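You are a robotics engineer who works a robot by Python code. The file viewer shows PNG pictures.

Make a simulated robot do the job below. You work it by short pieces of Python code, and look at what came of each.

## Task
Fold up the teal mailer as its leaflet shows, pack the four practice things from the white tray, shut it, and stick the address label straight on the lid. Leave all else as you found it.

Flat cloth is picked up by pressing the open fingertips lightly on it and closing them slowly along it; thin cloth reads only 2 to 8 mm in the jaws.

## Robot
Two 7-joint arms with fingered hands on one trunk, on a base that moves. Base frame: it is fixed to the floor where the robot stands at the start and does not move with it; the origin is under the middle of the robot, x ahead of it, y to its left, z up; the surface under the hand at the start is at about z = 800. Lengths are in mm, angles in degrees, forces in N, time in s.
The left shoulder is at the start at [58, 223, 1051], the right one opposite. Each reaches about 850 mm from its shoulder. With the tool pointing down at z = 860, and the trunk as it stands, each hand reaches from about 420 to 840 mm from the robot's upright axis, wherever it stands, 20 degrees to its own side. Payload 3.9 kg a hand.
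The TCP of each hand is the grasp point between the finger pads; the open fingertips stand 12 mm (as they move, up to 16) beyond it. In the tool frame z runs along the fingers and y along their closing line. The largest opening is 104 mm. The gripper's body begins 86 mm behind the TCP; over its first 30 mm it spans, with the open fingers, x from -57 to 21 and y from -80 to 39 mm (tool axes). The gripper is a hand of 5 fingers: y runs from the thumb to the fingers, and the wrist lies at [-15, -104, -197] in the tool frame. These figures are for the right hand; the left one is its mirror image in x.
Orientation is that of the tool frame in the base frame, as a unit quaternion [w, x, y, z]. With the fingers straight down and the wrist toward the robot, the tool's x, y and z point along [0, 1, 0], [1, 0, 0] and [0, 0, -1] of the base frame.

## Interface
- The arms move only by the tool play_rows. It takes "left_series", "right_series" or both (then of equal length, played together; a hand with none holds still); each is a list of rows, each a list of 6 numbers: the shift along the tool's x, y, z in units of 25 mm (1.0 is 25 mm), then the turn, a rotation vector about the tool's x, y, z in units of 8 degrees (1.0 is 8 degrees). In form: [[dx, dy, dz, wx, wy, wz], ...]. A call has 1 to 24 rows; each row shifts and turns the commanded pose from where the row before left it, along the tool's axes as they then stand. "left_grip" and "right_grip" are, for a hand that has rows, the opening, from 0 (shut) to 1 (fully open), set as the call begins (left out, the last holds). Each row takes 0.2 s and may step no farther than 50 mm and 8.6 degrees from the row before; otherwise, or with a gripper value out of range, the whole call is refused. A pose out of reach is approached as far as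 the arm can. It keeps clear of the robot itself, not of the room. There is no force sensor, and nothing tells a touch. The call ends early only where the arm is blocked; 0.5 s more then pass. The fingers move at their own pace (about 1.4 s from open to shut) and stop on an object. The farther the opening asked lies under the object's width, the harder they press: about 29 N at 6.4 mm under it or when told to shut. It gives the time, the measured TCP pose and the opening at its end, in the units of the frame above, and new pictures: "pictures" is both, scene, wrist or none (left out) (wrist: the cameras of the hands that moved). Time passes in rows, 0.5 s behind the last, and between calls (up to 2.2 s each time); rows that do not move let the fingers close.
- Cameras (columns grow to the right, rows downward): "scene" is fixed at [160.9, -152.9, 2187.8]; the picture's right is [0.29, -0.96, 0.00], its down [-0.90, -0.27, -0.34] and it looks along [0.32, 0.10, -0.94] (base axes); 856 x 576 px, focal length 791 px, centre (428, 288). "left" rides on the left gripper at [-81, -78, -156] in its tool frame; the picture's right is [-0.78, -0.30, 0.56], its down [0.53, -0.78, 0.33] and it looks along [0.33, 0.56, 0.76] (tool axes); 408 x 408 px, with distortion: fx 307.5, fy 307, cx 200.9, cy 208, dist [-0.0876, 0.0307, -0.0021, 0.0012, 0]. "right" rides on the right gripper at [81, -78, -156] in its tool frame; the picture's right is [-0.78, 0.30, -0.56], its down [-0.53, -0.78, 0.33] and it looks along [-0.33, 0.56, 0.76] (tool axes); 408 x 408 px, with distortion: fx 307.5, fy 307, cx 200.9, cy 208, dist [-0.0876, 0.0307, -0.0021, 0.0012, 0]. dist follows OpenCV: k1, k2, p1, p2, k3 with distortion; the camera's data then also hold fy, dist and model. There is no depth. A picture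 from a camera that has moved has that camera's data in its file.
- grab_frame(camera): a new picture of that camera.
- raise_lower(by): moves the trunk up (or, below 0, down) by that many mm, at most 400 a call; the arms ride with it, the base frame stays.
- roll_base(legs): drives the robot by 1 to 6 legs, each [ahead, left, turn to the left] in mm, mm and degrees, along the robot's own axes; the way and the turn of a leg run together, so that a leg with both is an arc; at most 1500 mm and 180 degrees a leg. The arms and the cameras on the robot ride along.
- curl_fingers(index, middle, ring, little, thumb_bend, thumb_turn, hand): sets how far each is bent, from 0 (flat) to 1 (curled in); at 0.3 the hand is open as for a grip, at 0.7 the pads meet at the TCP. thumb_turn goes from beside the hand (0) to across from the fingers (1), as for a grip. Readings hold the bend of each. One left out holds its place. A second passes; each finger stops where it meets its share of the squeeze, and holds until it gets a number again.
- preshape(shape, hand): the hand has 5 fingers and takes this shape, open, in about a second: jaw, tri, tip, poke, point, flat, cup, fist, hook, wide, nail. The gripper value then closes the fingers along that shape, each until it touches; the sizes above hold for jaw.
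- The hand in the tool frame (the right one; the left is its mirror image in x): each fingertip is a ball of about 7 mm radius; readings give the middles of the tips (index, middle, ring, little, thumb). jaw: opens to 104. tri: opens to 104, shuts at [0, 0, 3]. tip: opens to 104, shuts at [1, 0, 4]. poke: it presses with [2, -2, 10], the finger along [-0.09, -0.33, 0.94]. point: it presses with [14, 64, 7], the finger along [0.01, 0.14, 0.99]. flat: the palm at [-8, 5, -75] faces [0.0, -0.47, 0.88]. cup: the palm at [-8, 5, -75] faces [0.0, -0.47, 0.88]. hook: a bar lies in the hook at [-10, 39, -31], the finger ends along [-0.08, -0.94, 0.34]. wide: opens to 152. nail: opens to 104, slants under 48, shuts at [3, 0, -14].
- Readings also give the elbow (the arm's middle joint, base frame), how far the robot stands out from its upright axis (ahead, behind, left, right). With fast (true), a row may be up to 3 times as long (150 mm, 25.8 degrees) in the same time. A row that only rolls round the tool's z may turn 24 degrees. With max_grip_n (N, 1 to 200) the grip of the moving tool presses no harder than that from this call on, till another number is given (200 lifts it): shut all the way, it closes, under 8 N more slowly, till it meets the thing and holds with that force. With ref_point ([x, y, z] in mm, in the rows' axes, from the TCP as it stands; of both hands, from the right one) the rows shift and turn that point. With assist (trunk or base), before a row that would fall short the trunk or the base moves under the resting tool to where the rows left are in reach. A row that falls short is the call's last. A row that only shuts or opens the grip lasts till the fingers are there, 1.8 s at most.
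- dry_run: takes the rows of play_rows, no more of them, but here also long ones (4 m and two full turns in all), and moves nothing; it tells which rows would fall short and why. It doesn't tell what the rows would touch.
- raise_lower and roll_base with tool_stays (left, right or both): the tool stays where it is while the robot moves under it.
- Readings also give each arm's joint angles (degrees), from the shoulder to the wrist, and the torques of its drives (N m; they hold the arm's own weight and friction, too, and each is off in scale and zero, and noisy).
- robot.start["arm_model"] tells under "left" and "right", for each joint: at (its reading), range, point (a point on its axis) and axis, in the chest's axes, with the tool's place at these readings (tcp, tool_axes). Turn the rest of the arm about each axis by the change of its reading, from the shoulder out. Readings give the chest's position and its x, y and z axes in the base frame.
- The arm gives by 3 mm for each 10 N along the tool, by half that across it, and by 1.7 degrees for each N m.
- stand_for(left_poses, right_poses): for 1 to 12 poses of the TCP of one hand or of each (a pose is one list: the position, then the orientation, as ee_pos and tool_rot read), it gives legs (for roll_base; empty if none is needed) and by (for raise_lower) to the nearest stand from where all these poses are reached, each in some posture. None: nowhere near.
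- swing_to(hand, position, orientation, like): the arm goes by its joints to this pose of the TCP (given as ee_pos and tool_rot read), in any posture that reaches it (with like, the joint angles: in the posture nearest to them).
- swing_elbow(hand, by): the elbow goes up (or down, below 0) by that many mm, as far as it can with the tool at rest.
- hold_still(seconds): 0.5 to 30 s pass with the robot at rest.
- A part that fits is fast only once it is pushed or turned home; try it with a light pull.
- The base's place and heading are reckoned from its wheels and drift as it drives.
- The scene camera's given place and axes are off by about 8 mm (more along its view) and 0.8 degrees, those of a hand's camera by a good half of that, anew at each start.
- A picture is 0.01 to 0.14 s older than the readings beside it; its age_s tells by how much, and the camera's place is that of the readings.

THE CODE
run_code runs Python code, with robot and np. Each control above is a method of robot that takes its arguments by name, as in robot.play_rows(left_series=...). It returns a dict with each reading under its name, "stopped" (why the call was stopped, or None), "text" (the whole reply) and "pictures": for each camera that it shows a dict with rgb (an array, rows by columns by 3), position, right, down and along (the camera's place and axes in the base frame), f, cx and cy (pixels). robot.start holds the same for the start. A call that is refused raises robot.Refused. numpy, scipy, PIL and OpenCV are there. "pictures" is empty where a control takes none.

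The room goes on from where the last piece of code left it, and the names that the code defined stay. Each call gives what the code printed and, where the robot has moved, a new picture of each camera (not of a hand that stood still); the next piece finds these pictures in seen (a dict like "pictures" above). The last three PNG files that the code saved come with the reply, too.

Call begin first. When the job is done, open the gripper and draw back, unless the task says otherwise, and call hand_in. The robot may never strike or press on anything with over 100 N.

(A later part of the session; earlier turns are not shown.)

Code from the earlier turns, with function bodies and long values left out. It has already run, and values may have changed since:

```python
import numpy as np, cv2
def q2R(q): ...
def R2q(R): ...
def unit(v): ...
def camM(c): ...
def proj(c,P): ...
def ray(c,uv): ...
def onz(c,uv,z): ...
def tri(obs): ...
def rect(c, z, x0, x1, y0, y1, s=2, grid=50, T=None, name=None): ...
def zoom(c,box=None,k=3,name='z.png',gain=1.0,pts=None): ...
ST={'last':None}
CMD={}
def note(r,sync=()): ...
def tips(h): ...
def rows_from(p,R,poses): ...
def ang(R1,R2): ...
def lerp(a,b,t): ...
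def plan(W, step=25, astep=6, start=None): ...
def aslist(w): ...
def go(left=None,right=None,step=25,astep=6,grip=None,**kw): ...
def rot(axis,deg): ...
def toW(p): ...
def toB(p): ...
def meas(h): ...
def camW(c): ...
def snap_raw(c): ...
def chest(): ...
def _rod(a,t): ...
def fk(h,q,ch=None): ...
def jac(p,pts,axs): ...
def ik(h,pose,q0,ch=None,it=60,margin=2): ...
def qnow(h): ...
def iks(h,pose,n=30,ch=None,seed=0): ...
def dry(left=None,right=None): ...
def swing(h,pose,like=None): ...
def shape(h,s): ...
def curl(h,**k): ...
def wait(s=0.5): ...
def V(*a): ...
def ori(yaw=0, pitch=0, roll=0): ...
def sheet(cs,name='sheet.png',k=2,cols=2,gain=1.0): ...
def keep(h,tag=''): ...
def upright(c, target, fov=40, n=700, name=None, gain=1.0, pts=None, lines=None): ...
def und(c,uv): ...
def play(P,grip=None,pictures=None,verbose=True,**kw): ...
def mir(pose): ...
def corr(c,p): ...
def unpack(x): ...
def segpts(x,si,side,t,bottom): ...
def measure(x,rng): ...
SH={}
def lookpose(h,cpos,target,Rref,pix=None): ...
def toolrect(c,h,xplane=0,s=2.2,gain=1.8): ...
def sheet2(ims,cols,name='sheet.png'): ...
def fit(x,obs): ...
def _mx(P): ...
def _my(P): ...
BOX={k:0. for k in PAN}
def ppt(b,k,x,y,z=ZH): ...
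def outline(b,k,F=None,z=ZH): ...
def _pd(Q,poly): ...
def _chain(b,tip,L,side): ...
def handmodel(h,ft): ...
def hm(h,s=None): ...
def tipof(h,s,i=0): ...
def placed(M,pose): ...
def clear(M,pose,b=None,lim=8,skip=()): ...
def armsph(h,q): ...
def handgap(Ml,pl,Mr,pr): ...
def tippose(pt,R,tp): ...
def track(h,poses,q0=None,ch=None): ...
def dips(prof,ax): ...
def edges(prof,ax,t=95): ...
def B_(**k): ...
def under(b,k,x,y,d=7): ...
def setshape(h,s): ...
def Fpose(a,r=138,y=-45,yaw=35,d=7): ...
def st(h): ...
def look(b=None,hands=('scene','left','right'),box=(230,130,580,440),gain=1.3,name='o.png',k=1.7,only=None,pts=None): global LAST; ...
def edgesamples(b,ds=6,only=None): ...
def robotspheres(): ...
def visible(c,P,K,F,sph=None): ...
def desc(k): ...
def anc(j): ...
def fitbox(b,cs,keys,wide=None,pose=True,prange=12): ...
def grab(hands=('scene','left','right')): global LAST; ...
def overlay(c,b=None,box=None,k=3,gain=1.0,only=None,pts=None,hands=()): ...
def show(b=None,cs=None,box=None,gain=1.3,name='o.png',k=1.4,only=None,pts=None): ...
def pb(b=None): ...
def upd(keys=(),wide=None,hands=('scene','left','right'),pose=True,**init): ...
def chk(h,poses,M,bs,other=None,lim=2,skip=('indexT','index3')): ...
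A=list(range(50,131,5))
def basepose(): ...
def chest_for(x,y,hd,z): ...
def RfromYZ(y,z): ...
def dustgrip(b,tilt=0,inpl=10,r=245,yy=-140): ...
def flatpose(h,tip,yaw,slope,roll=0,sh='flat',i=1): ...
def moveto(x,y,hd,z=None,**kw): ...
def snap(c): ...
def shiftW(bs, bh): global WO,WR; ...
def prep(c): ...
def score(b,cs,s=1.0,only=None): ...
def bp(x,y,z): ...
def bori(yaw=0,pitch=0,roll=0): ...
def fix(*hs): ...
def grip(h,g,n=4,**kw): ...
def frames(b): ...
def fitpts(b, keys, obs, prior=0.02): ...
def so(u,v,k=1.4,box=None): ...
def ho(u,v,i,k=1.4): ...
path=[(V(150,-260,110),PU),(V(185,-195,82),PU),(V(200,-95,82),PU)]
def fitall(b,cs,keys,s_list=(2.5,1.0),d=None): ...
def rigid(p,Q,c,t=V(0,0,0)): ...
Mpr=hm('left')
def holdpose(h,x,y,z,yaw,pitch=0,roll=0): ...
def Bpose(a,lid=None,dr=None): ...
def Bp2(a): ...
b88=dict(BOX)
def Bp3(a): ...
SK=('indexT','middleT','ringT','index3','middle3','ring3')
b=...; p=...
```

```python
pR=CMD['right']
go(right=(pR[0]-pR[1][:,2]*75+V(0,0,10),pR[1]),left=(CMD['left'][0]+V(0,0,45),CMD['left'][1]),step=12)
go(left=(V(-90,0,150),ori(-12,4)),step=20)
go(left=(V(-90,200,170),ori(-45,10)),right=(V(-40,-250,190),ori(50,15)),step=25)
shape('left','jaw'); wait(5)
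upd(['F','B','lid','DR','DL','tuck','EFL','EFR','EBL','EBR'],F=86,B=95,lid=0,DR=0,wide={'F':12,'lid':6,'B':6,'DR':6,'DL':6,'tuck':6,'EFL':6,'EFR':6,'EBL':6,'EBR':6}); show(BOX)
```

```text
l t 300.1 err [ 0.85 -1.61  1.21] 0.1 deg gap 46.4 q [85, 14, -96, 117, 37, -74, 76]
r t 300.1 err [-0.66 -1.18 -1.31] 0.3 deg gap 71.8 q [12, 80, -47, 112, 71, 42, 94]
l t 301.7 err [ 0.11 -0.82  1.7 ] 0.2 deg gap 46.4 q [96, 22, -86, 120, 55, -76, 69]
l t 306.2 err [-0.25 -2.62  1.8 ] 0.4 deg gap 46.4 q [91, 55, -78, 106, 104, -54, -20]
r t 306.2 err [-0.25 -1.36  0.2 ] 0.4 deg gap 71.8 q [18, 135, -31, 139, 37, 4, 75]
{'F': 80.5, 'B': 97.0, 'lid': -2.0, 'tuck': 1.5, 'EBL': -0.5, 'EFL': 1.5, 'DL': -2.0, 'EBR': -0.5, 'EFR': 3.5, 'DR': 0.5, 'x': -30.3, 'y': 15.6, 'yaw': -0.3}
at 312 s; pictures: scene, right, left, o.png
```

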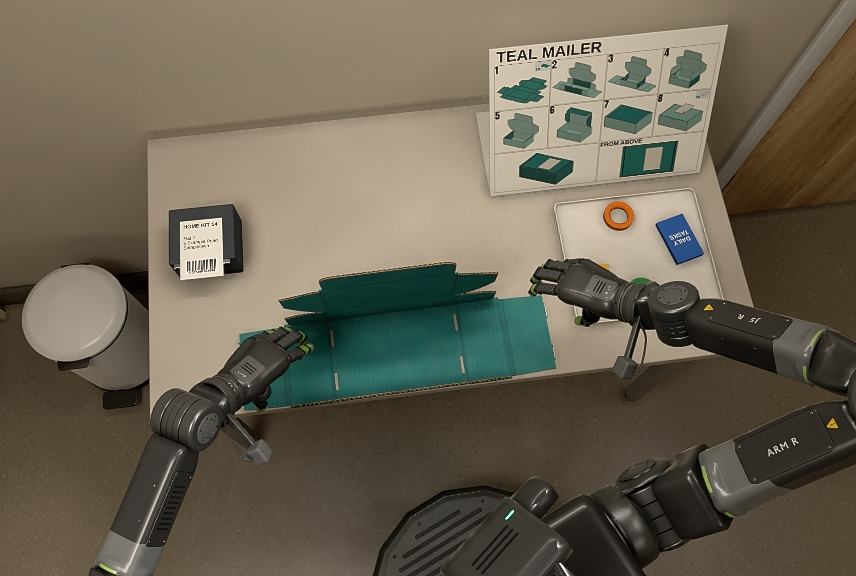

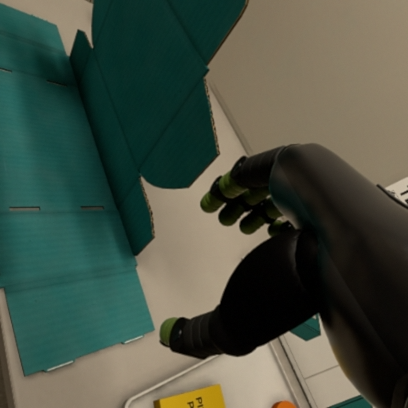

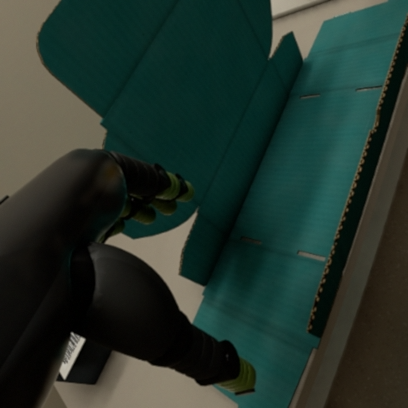

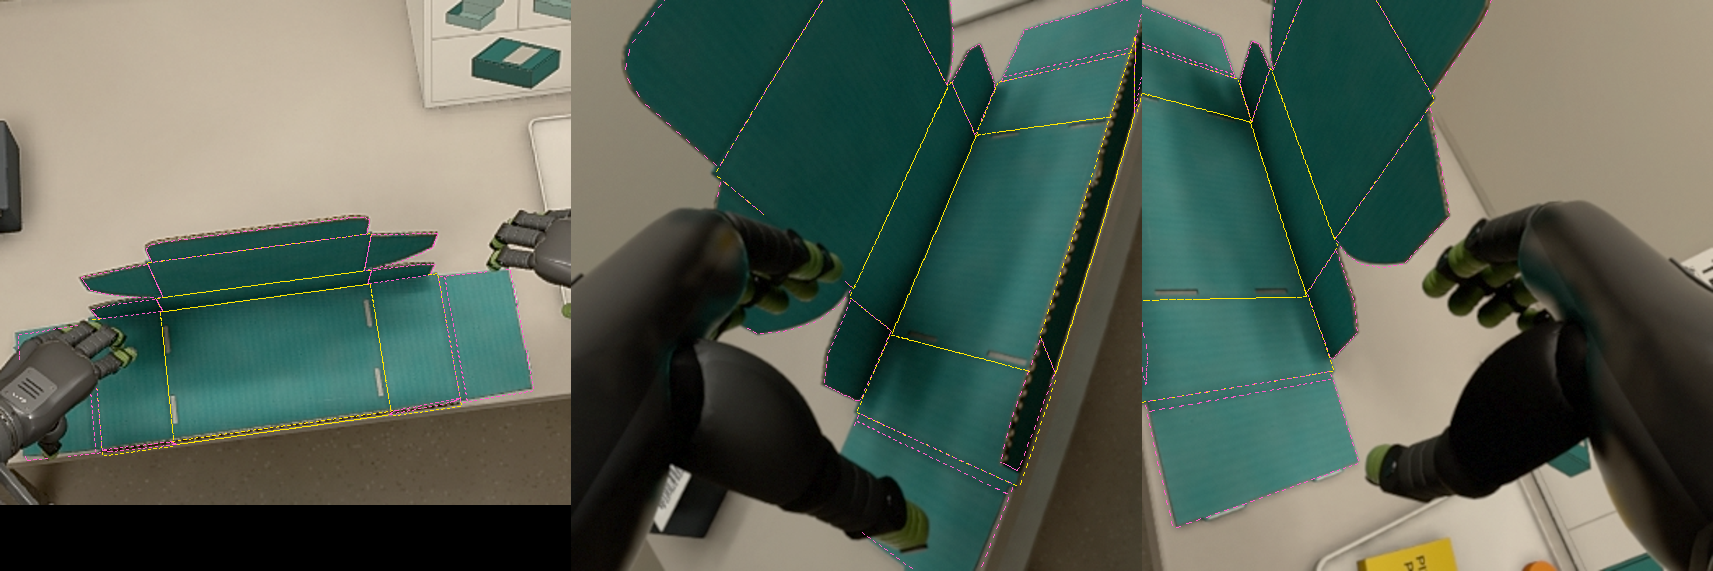

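```python
go(left=(V(-160,230,230),ori(-10,0)),right=(V(-40,-230,230),ori(45,0)),step=30)
moveto(-510,16,0)
go(left=(V(-60,250,200),ori(-40,5)),right=(V(-60,-220,200),ori(40,5)),step=30); wait(.5)
cs=grab(); bs=fitbox(BOX,cs[:1],[]); pb(bs); bh=fitbox(bs,cs[1:],['F','B','lid'],wide={'F':8,'B':4,'lid':4}); pb(bh); show(bh)
```

```text
l t 314.7 err [ 1.19 -0.05  2.5 ] 0.1 deg gap 100.3 q [107, 62, -80, 123, 87, -72, 32]
r t 314.7 err [-0.87  1.71 -0.9 ] 0.4 deg gap 71.8 q [10, 147, -11, 132, -34, 18, 168]
None (np.float64(-507.87234568641145), np.float64(12.72714675591348), np.float64(-0.05882891238528387))
l t 319.1 err [ 2.4   2.52 -1.2 ] 0.4 deg gap 100.3 q [99, 72, -80, 119, 92, -60, 9]
r t 319.1 err [-0.8   0.56 -1.  ] 0.3 deg gap 71.7 q [-14, 136, 9, 120, -36, 18, 155]
{'F': 80.5, 'B': 97.0, 'lid': -2.0, 'tuck': 1.5, 'EBL': -0.5, 'EFL': 1.5, 'DL': -2.0, 'EBR': -0.5, 'EFR': 3.5, 'DR': 0.5, 'x': -30.2, 'y': 19.2, 'yaw': -0.5}
{'F': 80.5, 'B': 97.5, 'lid': -2.0, 'tuck': 1.5, 'EBL': -0.5, 'EFL': 1.5, 'DL': -2.0, 'EBR': -0.5, 'EFR': 3.5, 'DR': 0.5, 'x': -29.6, 'y': 15.0, 'yaw': -0.4}
at 320 s; pictures: scene, right, left, o.png
```

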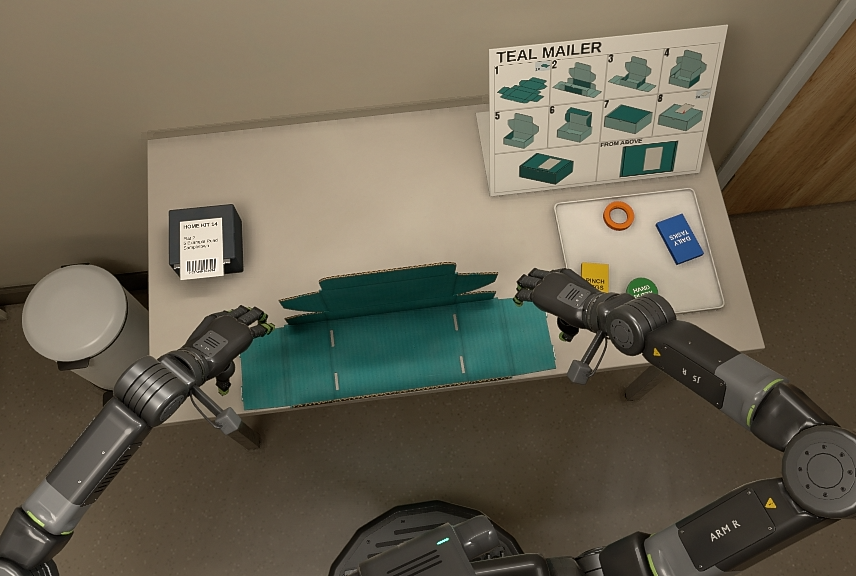

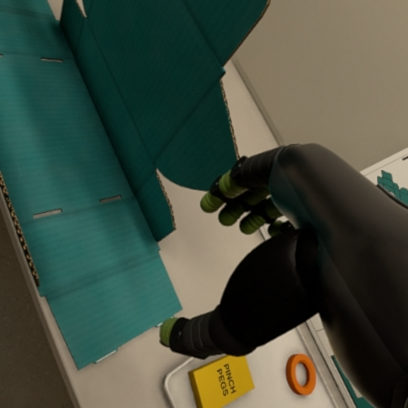

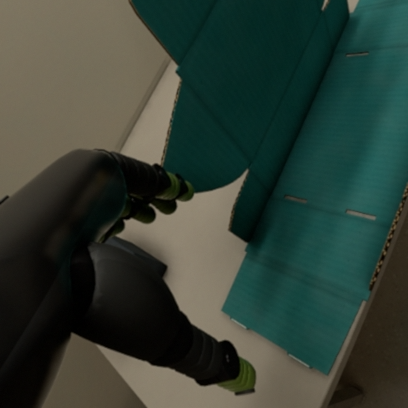

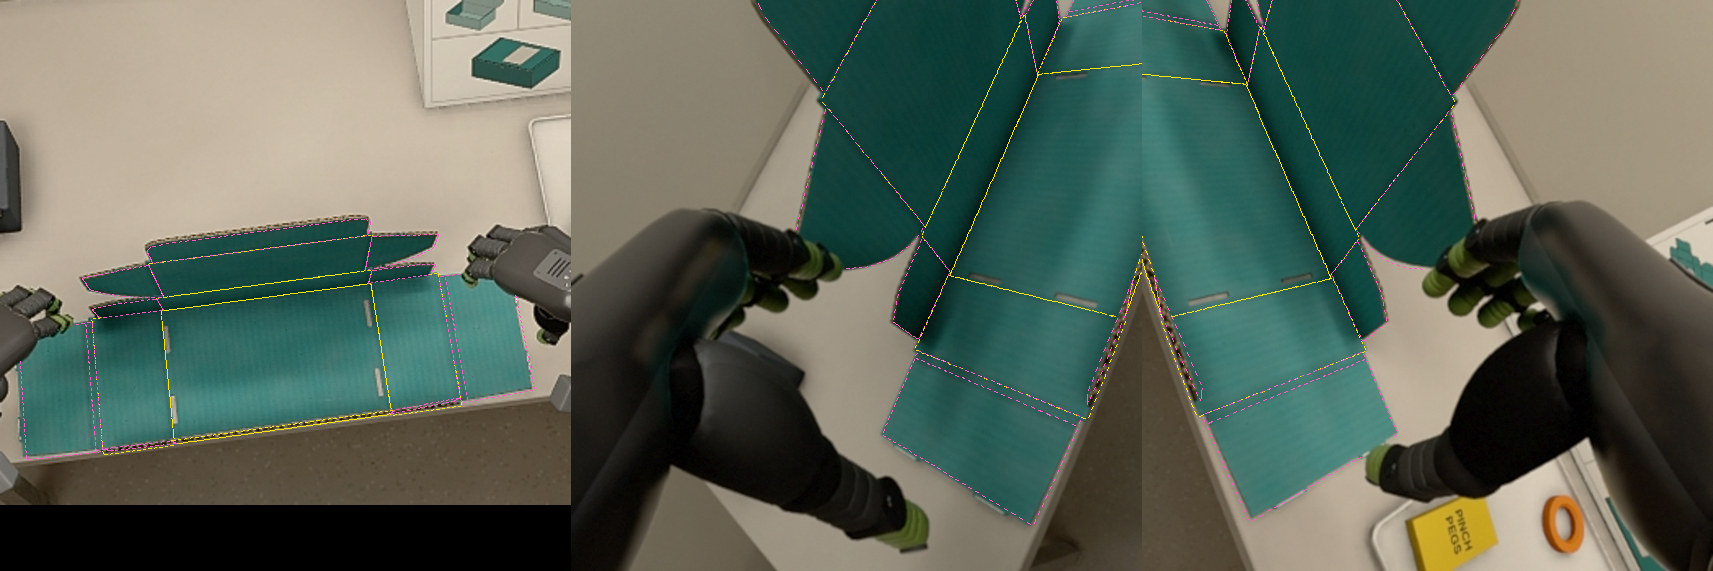

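```python
shiftW(dict(bh,y=17),bh); BOX.update(bh); BOX.update(y=17,F=80,EFL=0,EFR=0,EBL=0,EBR=0,DL=0,DR=0,tuck=0,lid=-1.5,B=97)
go(right=(V(-90,-350,270),ori(25,5)),step=30)
swing('right',(V(-100,-330,260),ori(25,10)),like=[80,60,-60,120,75,-70,15])
setshape('right','stick'); setshape('left','tip'); wait(.5)
SH['stick']=(None,np.array(ST['last']['right_fingertips'])); tpS=tipof('right','stick'); Ms=hm('right'); print(tpS)
Ml=hm('left')
def hold2(h,x,y,z,yaw): return (bp(x,y,z+2.5),bori(yaw))
for yaw in (-90,-75):
    hl=hold2('left',0,5,10,yaw); print(clear(Ml,hl,B_(F=127),lim=10,skip=('indexT','thumbT','index3','thumb3')),track('left',[hl]))
```

```text
shift [0.   2.04 0.  ] 0.0
r t 321.3 err [ 0.58 -0.96 -0.3 ] 0.5 deg gap 71.7 q [14, 130, -12, 114, -36, 34, 156]
swing None err [-0.23 -0.05  1.1 ] q [ 69.4  93.  -40.1 121.6  99.  -62.8   7.1]
[ 11.9  96.2 -22.7]
{'lid:wrist': -11.8, 'tuck:wrist': -9.2, 'DL:wrist': -11.8} [([82, 28, -89, 87, 101, -53, -40], 0.0)]
{'F:thumb1': 0.5, 'F:thumb2': 2.5, 'lid:little1': 9.7, 'lid:palm': 7.7} [([83, 31, -92, 94, 88, -47, -15], 0.0)]
at 332 s; pictures: scene, right, left
```

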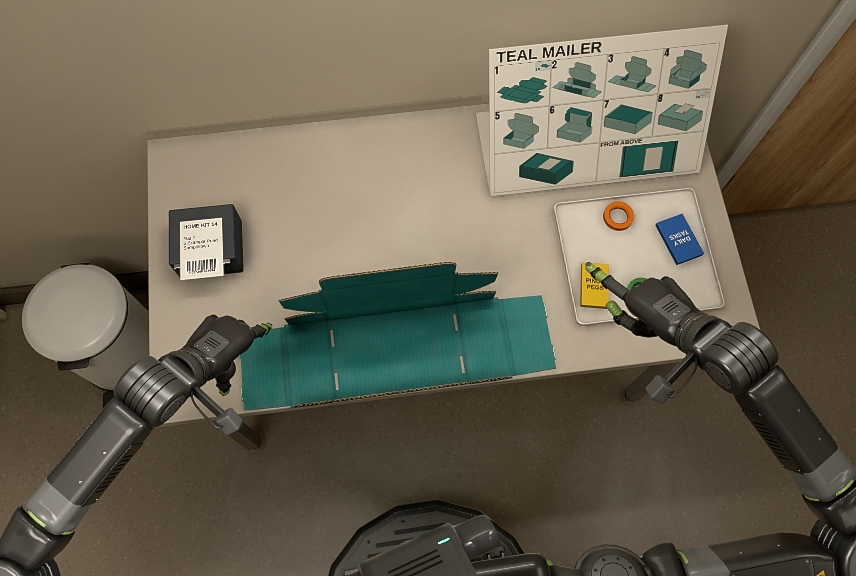

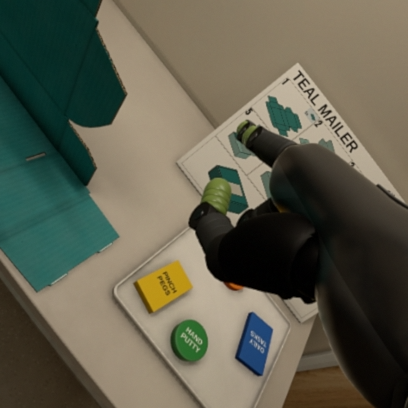

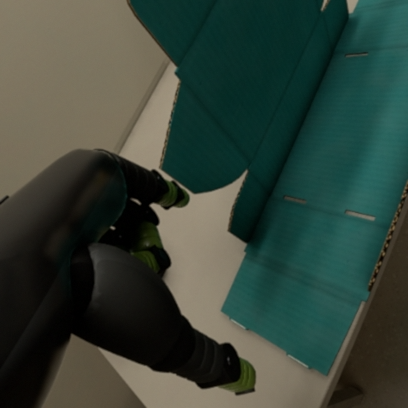

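```python
TIPS=('indexT','thumbT','index3','thumb3','middleT','ringT','middle3','ring3')
def safe(left=None,right=None,b=None,lim=3,skip=(),ignore=(),run=True,step=25,**kw):
    W={h:aslist(w) for h,w in (('left',left),('right',right)) if w is not None}
    P=plan(W,8,3); b=b or BOX; M={h:hm(h) for h in ('left','right')}; bad={}
    n=len(next(iter(P.values())))
    for i in range(n):
        ps={h:(P[h][i] if h in P else CMD[h]) for h in M}
        for h in P:
            for k,v in clear(M[h],ps[h],b,lim=lim,skip=skip).items():
                if k.split(':')[0] in ignore: continue
                if v<bad.get(h[0]+' '+k,(99,))[0]: bad[h[0]+' '+k]=(v,i)
        g=handgap(M['left'],ps['left'],M['right'],ps['right'])
        if g[0]<10 and g[0]<bad.get('hands',(99,))[0]: bad['hands']=g+(i,)
    for h in P:
        t=track(h,P[h][2::3]+P[h][-1:]); e=max(e for q,e in t)
        if e>3: bad[h+' ik']=(e,t[int(np.argmax([e for q,e in t]))][0])
    if bad: print('n',n,bad); raise RuntimeError('unsafe')
    if run: return go(left=left,right=right,step=step,**kw)
def press(h,z0,dz=7,**kw):
    p,R=CMD[h]; go(**{h:(V(p[0],p[1],p[2]-z0-dz),R)},step=5,verbose=False); st(h)
hl=hold2('left',4,5,22,-78)
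safe(left=[(V(-60,200,190),bori(-70)),(V(-55,30,130),bori(-78)),(V(-40,22,45),bori(-78)),hl],right=[(V(-170,-250,200),ori(30,15)),Fpose(70,r=142,y=-22,yaw=35,d=30),Fpose(70,r=142,y=-22,yaw=35,d=20),Fpose(70,r=142,y=-22,yaw=35,d=12)],lim=0)
fix('left','right'); press('left',12,7)
A=list(range(75,131,5))+[131]; path=[Fpose(a,r=141,y=-22,yaw=35) for a in A]
chk('right',path,Ms,[B_(F=a) for a in A],(hm('left'),meas('left')))
```

```text
n 67 {'right ik': (54.0, [87, 85, -108, 142, 36, -22, 48])}
Traceback (most recent call last):
  File "code49", line 23, in <module>
    safe(left=[(V(-60,200,190),bori(-70)),(V(-55,30,130),bori(-78)),(V(-40,22,45),bori(-78)),hl],right=[(V(-170,-250,200),ori(30,15)),Fpose(70,r=142,y=-22,yaw=35,d=30),Fpose(70,r=142,y=-22,yaw=35,d=20),Fpose(70,r=142,y=-22,yaw=35,d=12)],lim=0)
    ~~~~^^^^^^^^^^^^^^^^^^^^^^^^^^^^^^^^^^^^^^^^^^^^^^^^^^^^^^^^^^^^^^^^^^^^^^^^^^^^^^^^^^^^^^^^^^^^^^^^^^^^^^^^^^^^^^^^^^^^^^^^^^^^^^^^^^^^^^^^^^^^^^^^^^^^^^^^^^^^^^^^^^^^^^^^^^^^^^^^^^^^^^^^^^^^^^^^^^^^^^^^^^^^^^^^^^^^^^^^^^^^^^^^^^^^^^^^^^^
  File "code49", line 18, in safe
    if bad: print('n',n,bad); raise RuntimeError('unsafe')
                              ^^^^^^^^^^^^^^^^^^^^^^^^^^^^
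RuntimeError: unsafe
at 332 s; pictures: none, as the robot has not moved
```

```python
def trunk(z):
    r=note(robot.raise_lower(by=float(z-chest()[0][2]),tool_stays='both'),('left','right')); print(r['stopped'],chest()[0])
trunk(400)
Fp=lambda a,d=7: Fpose(a,r=141,y=-22,yaw=48,d=d)
safe(left=[(V(-60,200,190),bori(-70)),(V(-55,30,130),bori(-78)),(V(-40,22,45),bori(-78)),hl],right=[(V(-130,-250,170),ori(45,10)),(V(-190,-110,90),ori(48,20)),Fp(70,25),Fp(70,12)],lim=0)
fix('left','right'); press('left',12,7)
A=list(range(75,131,5))+[131]; path=[Fp(a) for a in A]
chk('right',path,Ms,[B_(F=a) for a in A],(hm('left'),meas('left')))
```

```text
None [-533.04   16.02  401.6 ]
l t 342.1 err [1.41 0.2  1.6 ] 0.4 deg gap 97.0 q [72, 25, -93, 80, 94, -43, -32]
r t 342.1 err [-0.29 -1.86  0.29] 0.3 deg gap 50.7 q [19, 57, -67, 124, -4, -23, 48]
l err [ 0.33 -1.39  4.7 ] tips [[-13.2, -34.9, 7.4], [-38.1, 80.1, 8.9]] tq [13.0, 0.34, 3.94, -0.11, -0.11, 0.25, -0.12]
ik 0.3 [25, 57, -71, 124, 2, -26, 45] [55, 51, -83, 119, 43, -48, 29]
at 344 s; pictures: scene, right, left
```

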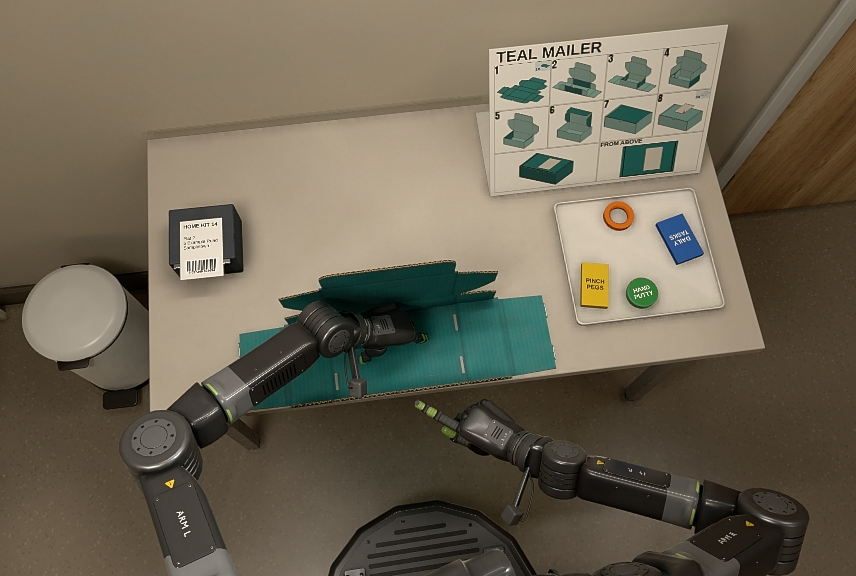

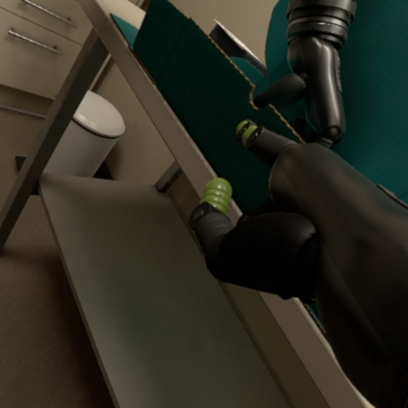

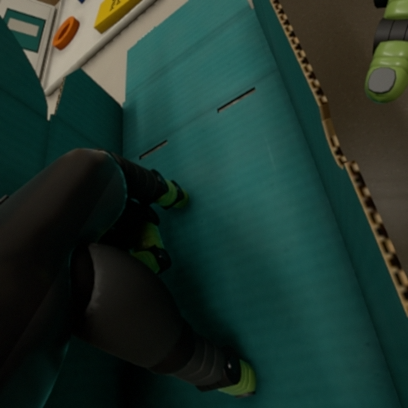

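```python
go(left=(CMD['left'][0]+V(0,0,-2),CMD['left'][1]),step=5,verbose=False)
go(right=path[:-1]+[path[-2]]*3,step=10); st('left')
upd(['F'],F=125,hands=('scene','left'))
go(right=path[-3::-1]+[Fp(72,14)],step=12)
wait(3); upd(['F','B'],F=92,wide={'F':8,'B':6}); show(BOX)
```

```text
r t 348.7 err [0.  0.6 1. ] 0.8 deg gap 49.1 q [54, 51, -82, 120, 41, -47, 29]
l err [-0.   -0.46  6.7 ] tips [[-13.0, -36.5, 8.2], [-38.6, 79.6, 9.7]] tq [11.82, -0.16, 2.99, -0.07, -0.11, 0.54, -0.21]
{'F': 126.0, 'B': 97.0, 'lid': -1.5, 'x': -28.7, 'y': 19.2, 'yaw': -0.2}
r t 354.6 err [ 1.29  0.6  -1.99] 0.3 deg gap 52.0 q [21, 56, -68, 124, -2, -24, 47]
{'F': 95.5, 'B': 97.0, 'lid': -1.5, 'x': -26.8, 'y': 17.9, 'yaw': -0.3}
at 358 s; pictures: scene, o.png
```

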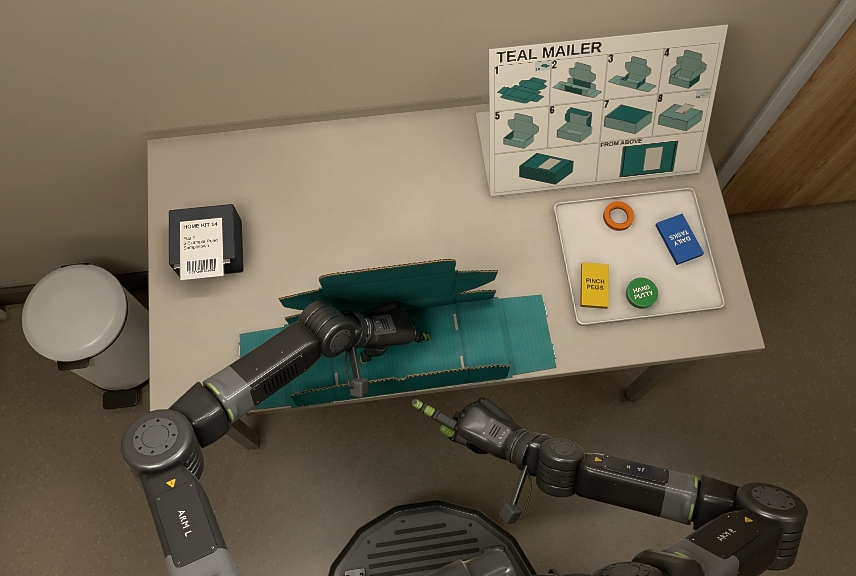

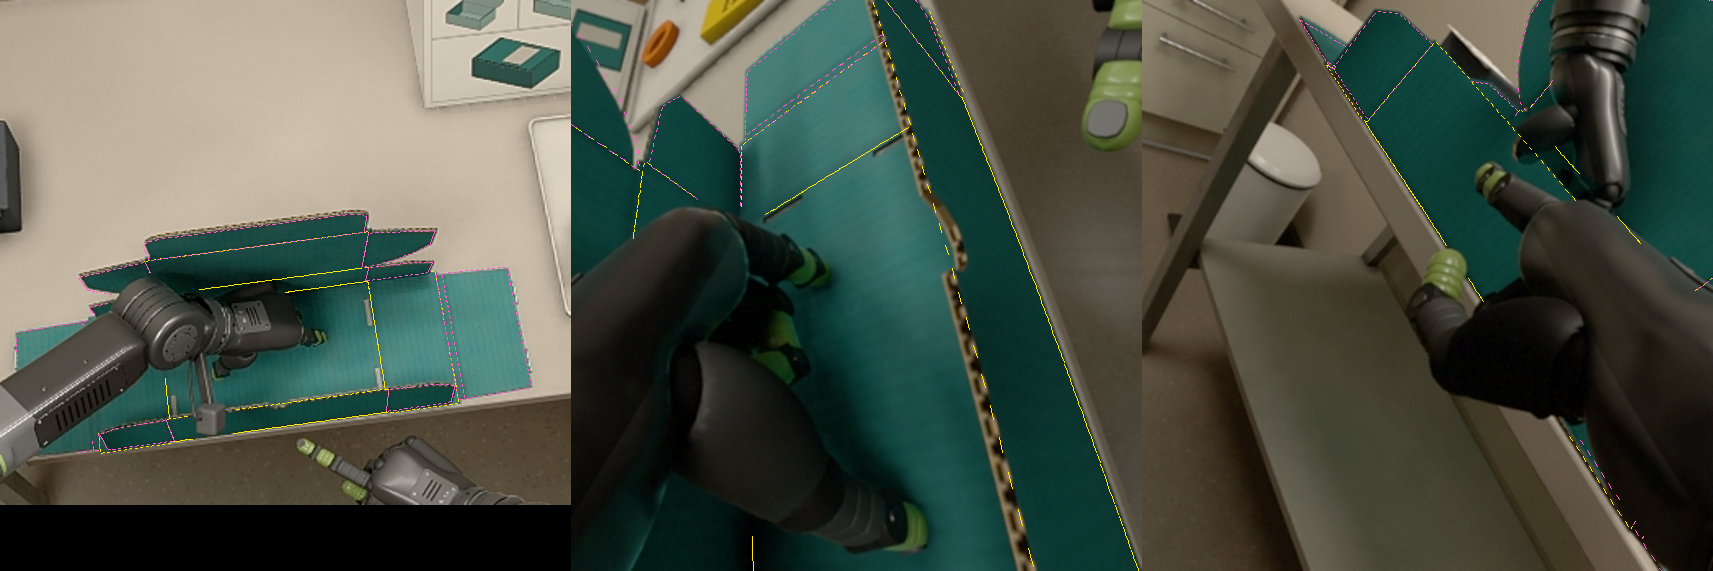

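```python
def stickpose(h,tip,yaw,slope,roll=0):
    R=rot([0,0,1],yaw+BOX['yaw'])@rot([0,1,0],slope)@rot([1,0,0],roll)@ori(0,38)
    return tippose(tip,R,tipof(h,'stick'))
def earpose(h,k,a,d=7,r=57,zz=42):
    sg=1 if k[2]=='L' else -1; fx=-1 if k[1]=='F' else 1
    b=B_(**{k:a}); b[k[1]]=min(b[k[1]],np.interp(a,[0,60],[97,93]))
    tip=under(b,k,fx*(77+zz),sg*(117.7+r),d)
    if k[1]=='F': yaw=np.interp(a,[0,45,90,135],[40,55,75,88]); sl=np.interp(a,[0,90,135],[30,35,40])
    else: yaw=np.interp(a,[0,45,90,135],[100,90,78,72]); sl=np.interp(a,[0,90,135],[22,26,30])
    return stickpose(h,tip,-sg*yaw,sl),b
A=list(range(0,136,9))
for k,extra in (('EFR',{}),('EBR',{'EFR':95})):
    old=dict(BOX); BOX.update(extra); P=[earpose('right',k,a) for a in A]; BOX.update(old); print(k)
    chk('right',[p for p,b in P],Ms,[b for p,b in P],(hm('left'),meas('left')),lim=4)
    print(clear(hm('left'),meas('left'),P[-1][1],lim=6,skip=TIPS))
```

```text
EFR
ik 0.3 [25, 64, -70, 125, 6, -24, 46] [70, 47, -91, 84, 109, -53, -63]
{}
EBR
0 {'EBR:index2': 3.9} None
15 {} (18.0, 'index2', 'indexT')
ik 84.7 [47, 60, -89, 114, 20, -9, 35] [68, 12, -117, 4, -11, 84, 81]
{'EBR:index2': 5.1}
at 358 s; pictures: none, as the robot has not moved
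```

```python
P=[earpose('right','EFR',a)[0] for a in range(0,127,9)]+[earpose('right','EFR',128)[0]]*2
safe(right=[earpose('right','EFR',0,d=35)[0],earpose('right','EFR',0,d=14)[0]],step=20)
go(right=P,step=12); st('left')
upd(['EFR','F'],EFR=124,F=93,wide={'F':6,'EFR':12}); show(BOX)
go(right=[earpose('right','EFR',a,d=8)[0] for a in range(117,60,-9)],step=14)
upd(['EFR','F'],EFR=92,wide={'F':6,'EFR':20}); show(BOX,name='o2.png')
```

```text
r t 362.3 err [ 0.09 -0.43 -2.22] 0.3 deg gap 52.0 q [32, 78, -73, 125, 28, -22, 35]
r t 367.5 err [ 1.71 -0.56  1.53] 0.8 deg gap 51.5 q [68, 48, -88, 85, 109, -52, -63]
l err [ 2.96 -2.85  9.6 ] tips [[-14.4, -27.9, 9.5], [-33.0, 74.2, 9.3]] tq [8.62, -0.32, 1.21, -0.04, -0.06, -0.65, 0.03]
{'F': 89.0, 'B': 97.0, 'lid': -1.5, 'EFR': 132.0, 'x': -26.5, 'y': 17.9, 'yaw': -0.2}
r t 371.7 err [ 0.26 -0.44 -0.93] 0.6 deg gap 50.6 q [60, 65, -88, 101, 102, -32, -45]
{'F': 93.0, 'B': 97.0, 'lid': -1.5, 'EFR': 109.0, 'x': 8.5, 'y': 34.7, 'yaw': 1.7}
at 372 s; pictures: scene, right, left, o.png, o2.png
```

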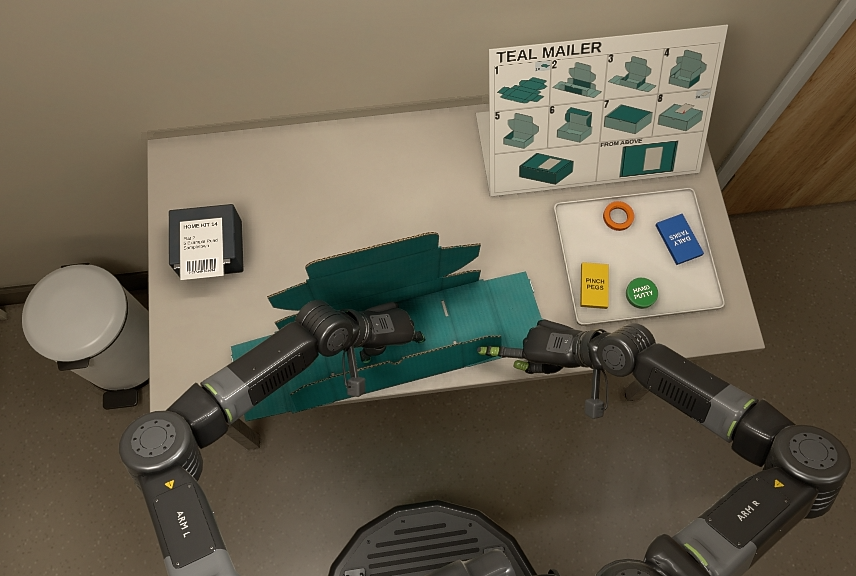

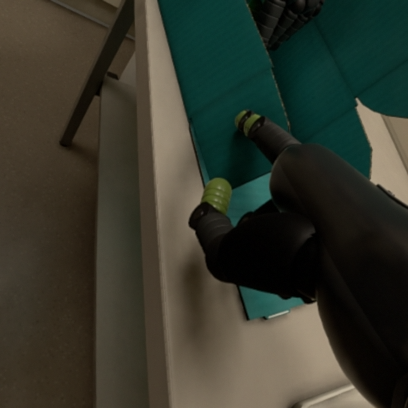

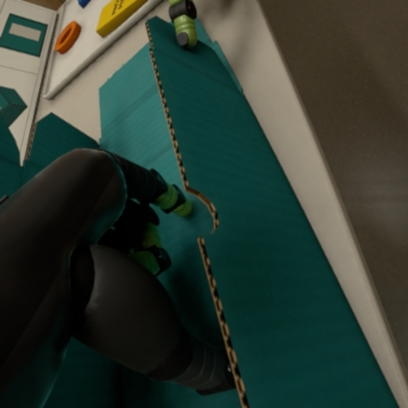

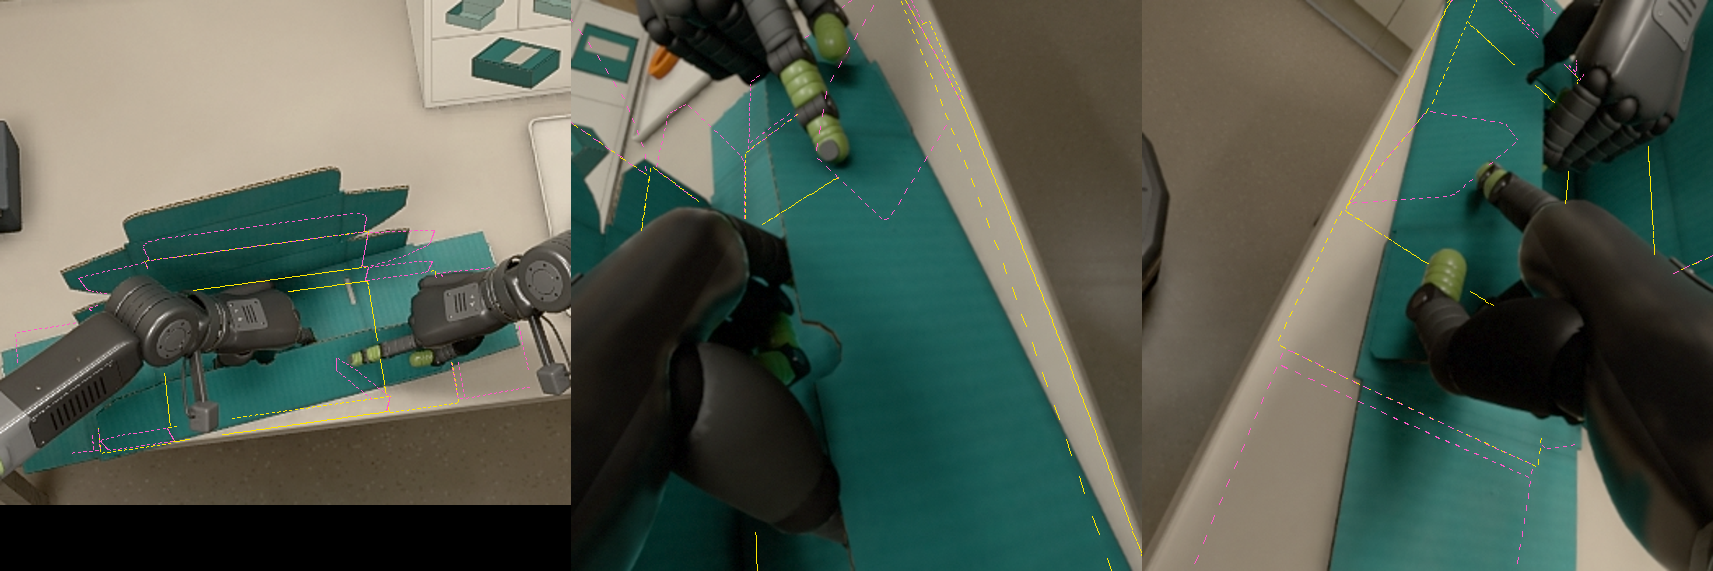

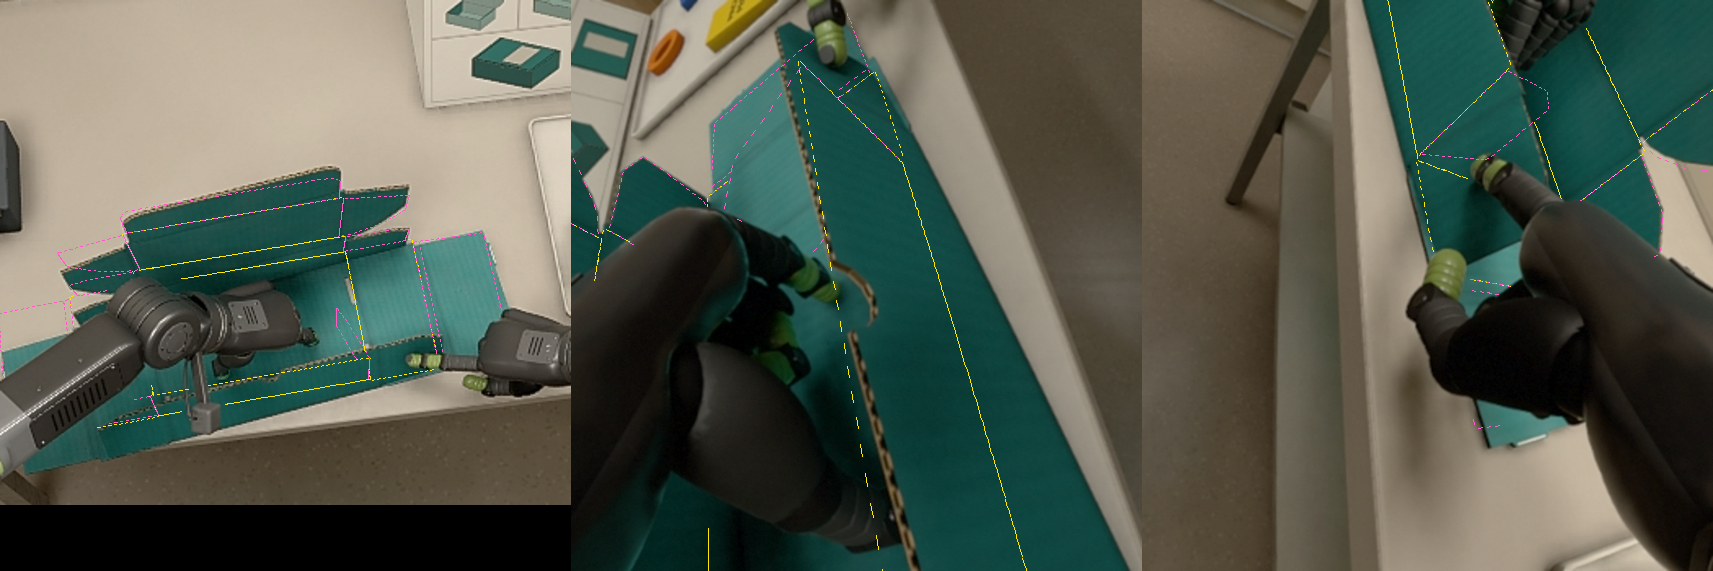

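```python
p=CMD['right']; go(right=[(p[0]+V(-35,-10,8),p[1]),(p[0]+V(-50,-40,40),p[1])],step=12)
cs=grab(); BOX.update(x=-12,y=25,yaw=7,F=108,EFR=3)
BOX.update(fitall(BOX,cs,['x','y','yaw','F','B'],d=5)); upd(['F','EFR','EFL','B','lid']); show(BOX)
zoom(LAST['right'],None,2.5,'z.png',gain=1.6)
```

```text
r t 376.2 err [ 1.2  -0.21 -2.53] 0.5 deg gap 51.0 q [62, 78, -87, 111, 107, -34, -49]
{'F': 102.9, 'B': 106.1, 'lid': 2.5, 'EFL': -0.5, 'EFR': 1.5, 'x': -13.4, 'y': 26.7, 'yaw': 7.0}
at 379 s; pictures: scene, right, o.png, z.png
```

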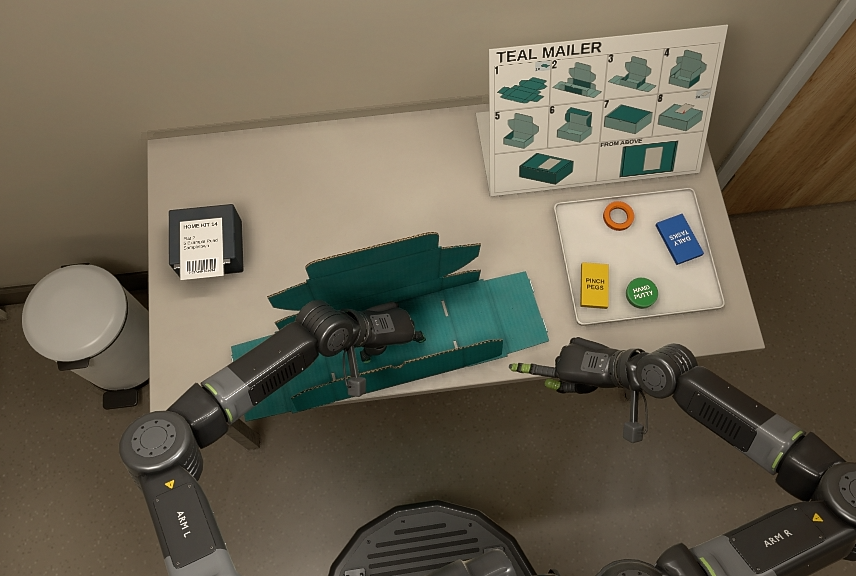

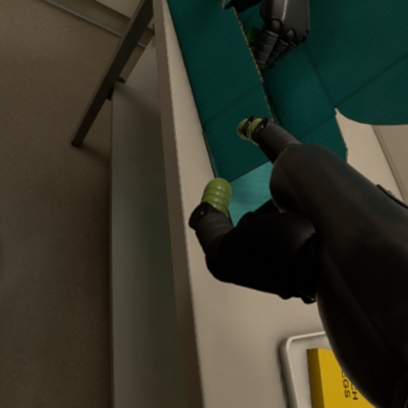

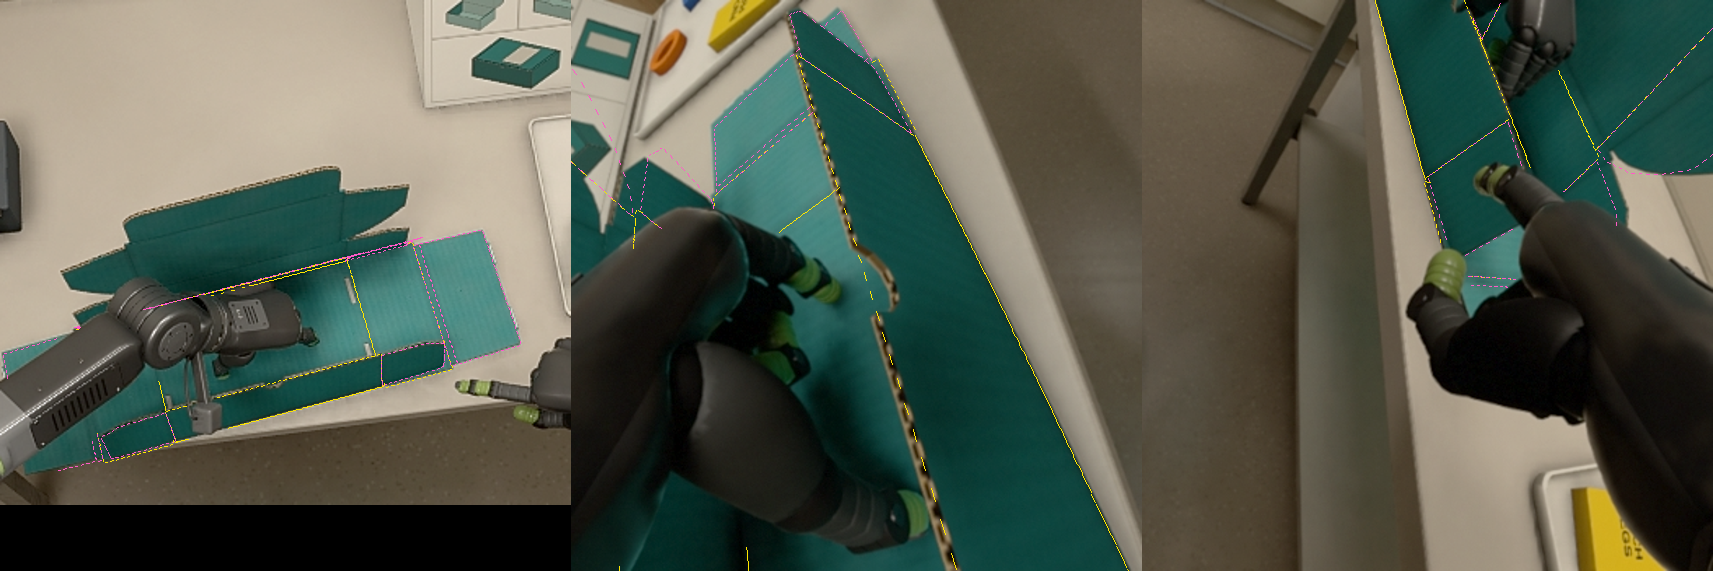

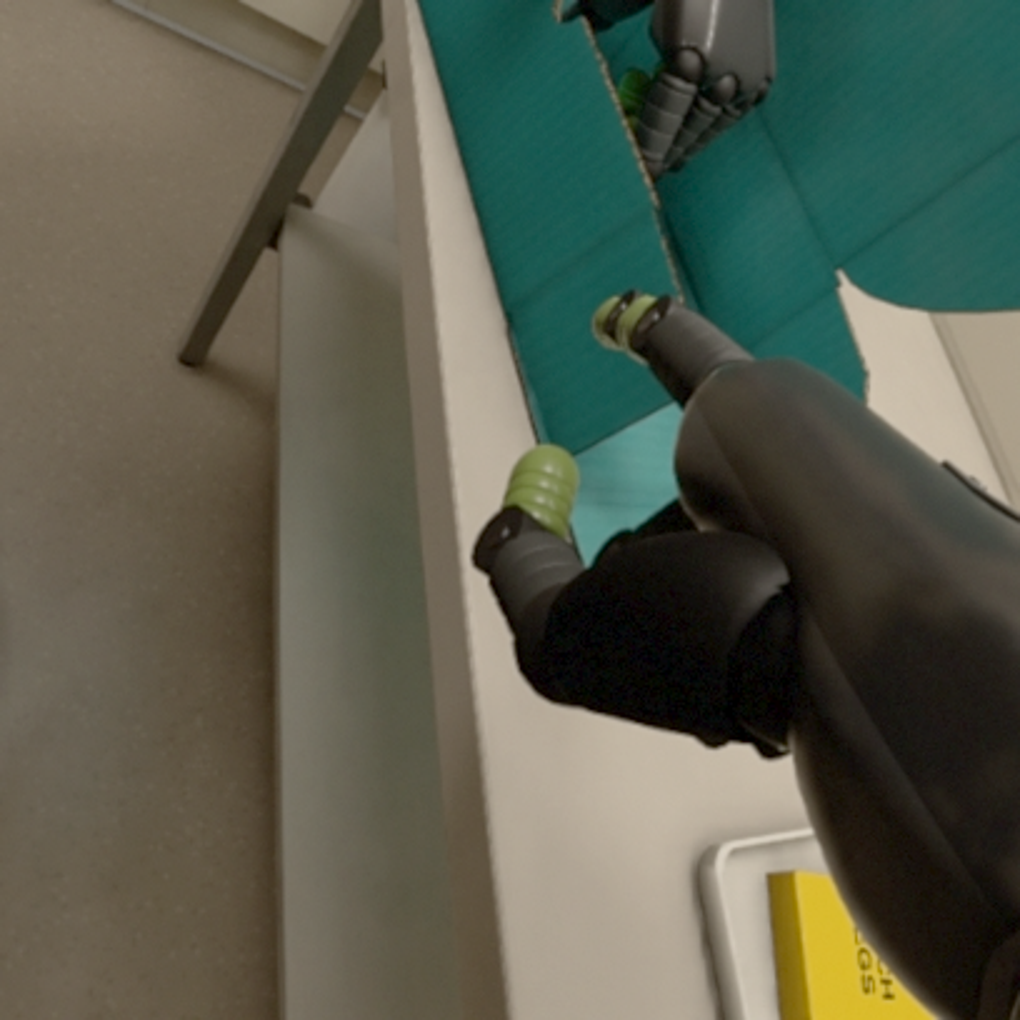

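```python
upd(['B','lid'],B=96,lid=-1.5,F=104,EFR=0,EFL=0,wide={'B':4,'lid':4},pose=False)
def Fback(a,d=7): 
    b=B_(F=a); return stickpose('right',ppt(b,'F',-77-64,-92,3+d),100,58),b
A=list(range(106,64,-6)); P=[Fback(a) for a in A]
chk('right',[p for p,b in P],Ms,[b for p,b in P],(hm('left'),meas('left')),lim=4)
p0=Fback(106,12)[0]
safe(right=[(CMD['right'][0]+V(0,0,60),CMD['right'][1]),(p0[0]+V(-10,-30,60),p0[1]),(p0[0]+V(0,0,40),p0[1]),p0],run=False)
```

```text
{'F': 104.0, 'B': 94.0, 'lid': -3.5, 'x': -13.4, 'y': 26.7, 'yaw': 7.0}
0 {'F:index2': -1.9} None
1 {'F:index2': -0.4} None
2 {'F:index2': 1.1} None
3 {'F:index2': 2.6} None
4 {'F:index2': 4.0} None
ik 0.1 [67, 68, -86, 106, 101, -46, -48] [79, 40, -90, 89, 95, -73, -61]
at 381 s; pictures: none, as the robot has not moved
```

```python
def Fback(a,d=7): 
    b=B_(F=a); return stickpose('right',ppt(b,'F',-77-64,-92,3+d),108,58),b
p0=Fback(106,12)[0]
safe(right=[(CMD['right'][0]+V(0,0,60),CMD['right'][1]),(p0[0]+V(-10,-30,60),p0[1]),(p0[0]+V(0,0,40),p0[1]),p0],step=20,lim=1)
go(right=[Fback(a)[0] for a in range(102,71,-6)],step=8)
upd(['F'],F=75,hands=('scene','left'),wide={'F':8})
go(right=[Fback(a,9)[0] for a in range(80,105,6)],step=8)
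upd(['F'],F=95,wide={'F':12}); show(BOX)
```

```text
r t 387.7 err [0.37 1.26 0.73] 0.1 deg gap 51.0 q [79, 31, -88, 72, 98, -78, -77]
r t 389.6 err [ 0.67  0.35 -1.07] 0.4 deg gap 51.0 q [79, 38, -90, 85, 97, -76, -70]
{'F': 71.0, 'B': 94.0, 'lid': -3.5, 'x': -11.6, 'y': 29.1, 'yaw': 6.8}
r t 393.6 err [ 2.23 -0.03 -0.83] 0.3 deg gap 51.2 q [79, 31, -88, 72, 98, -78, -76]
{'F': 85.0, 'B': 94.0, 'lid': -3.5, 'x': -12.6, 'y': 27.6, 'yaw': 7.0}
at 394 s; pictures: scene, right, o.png
```

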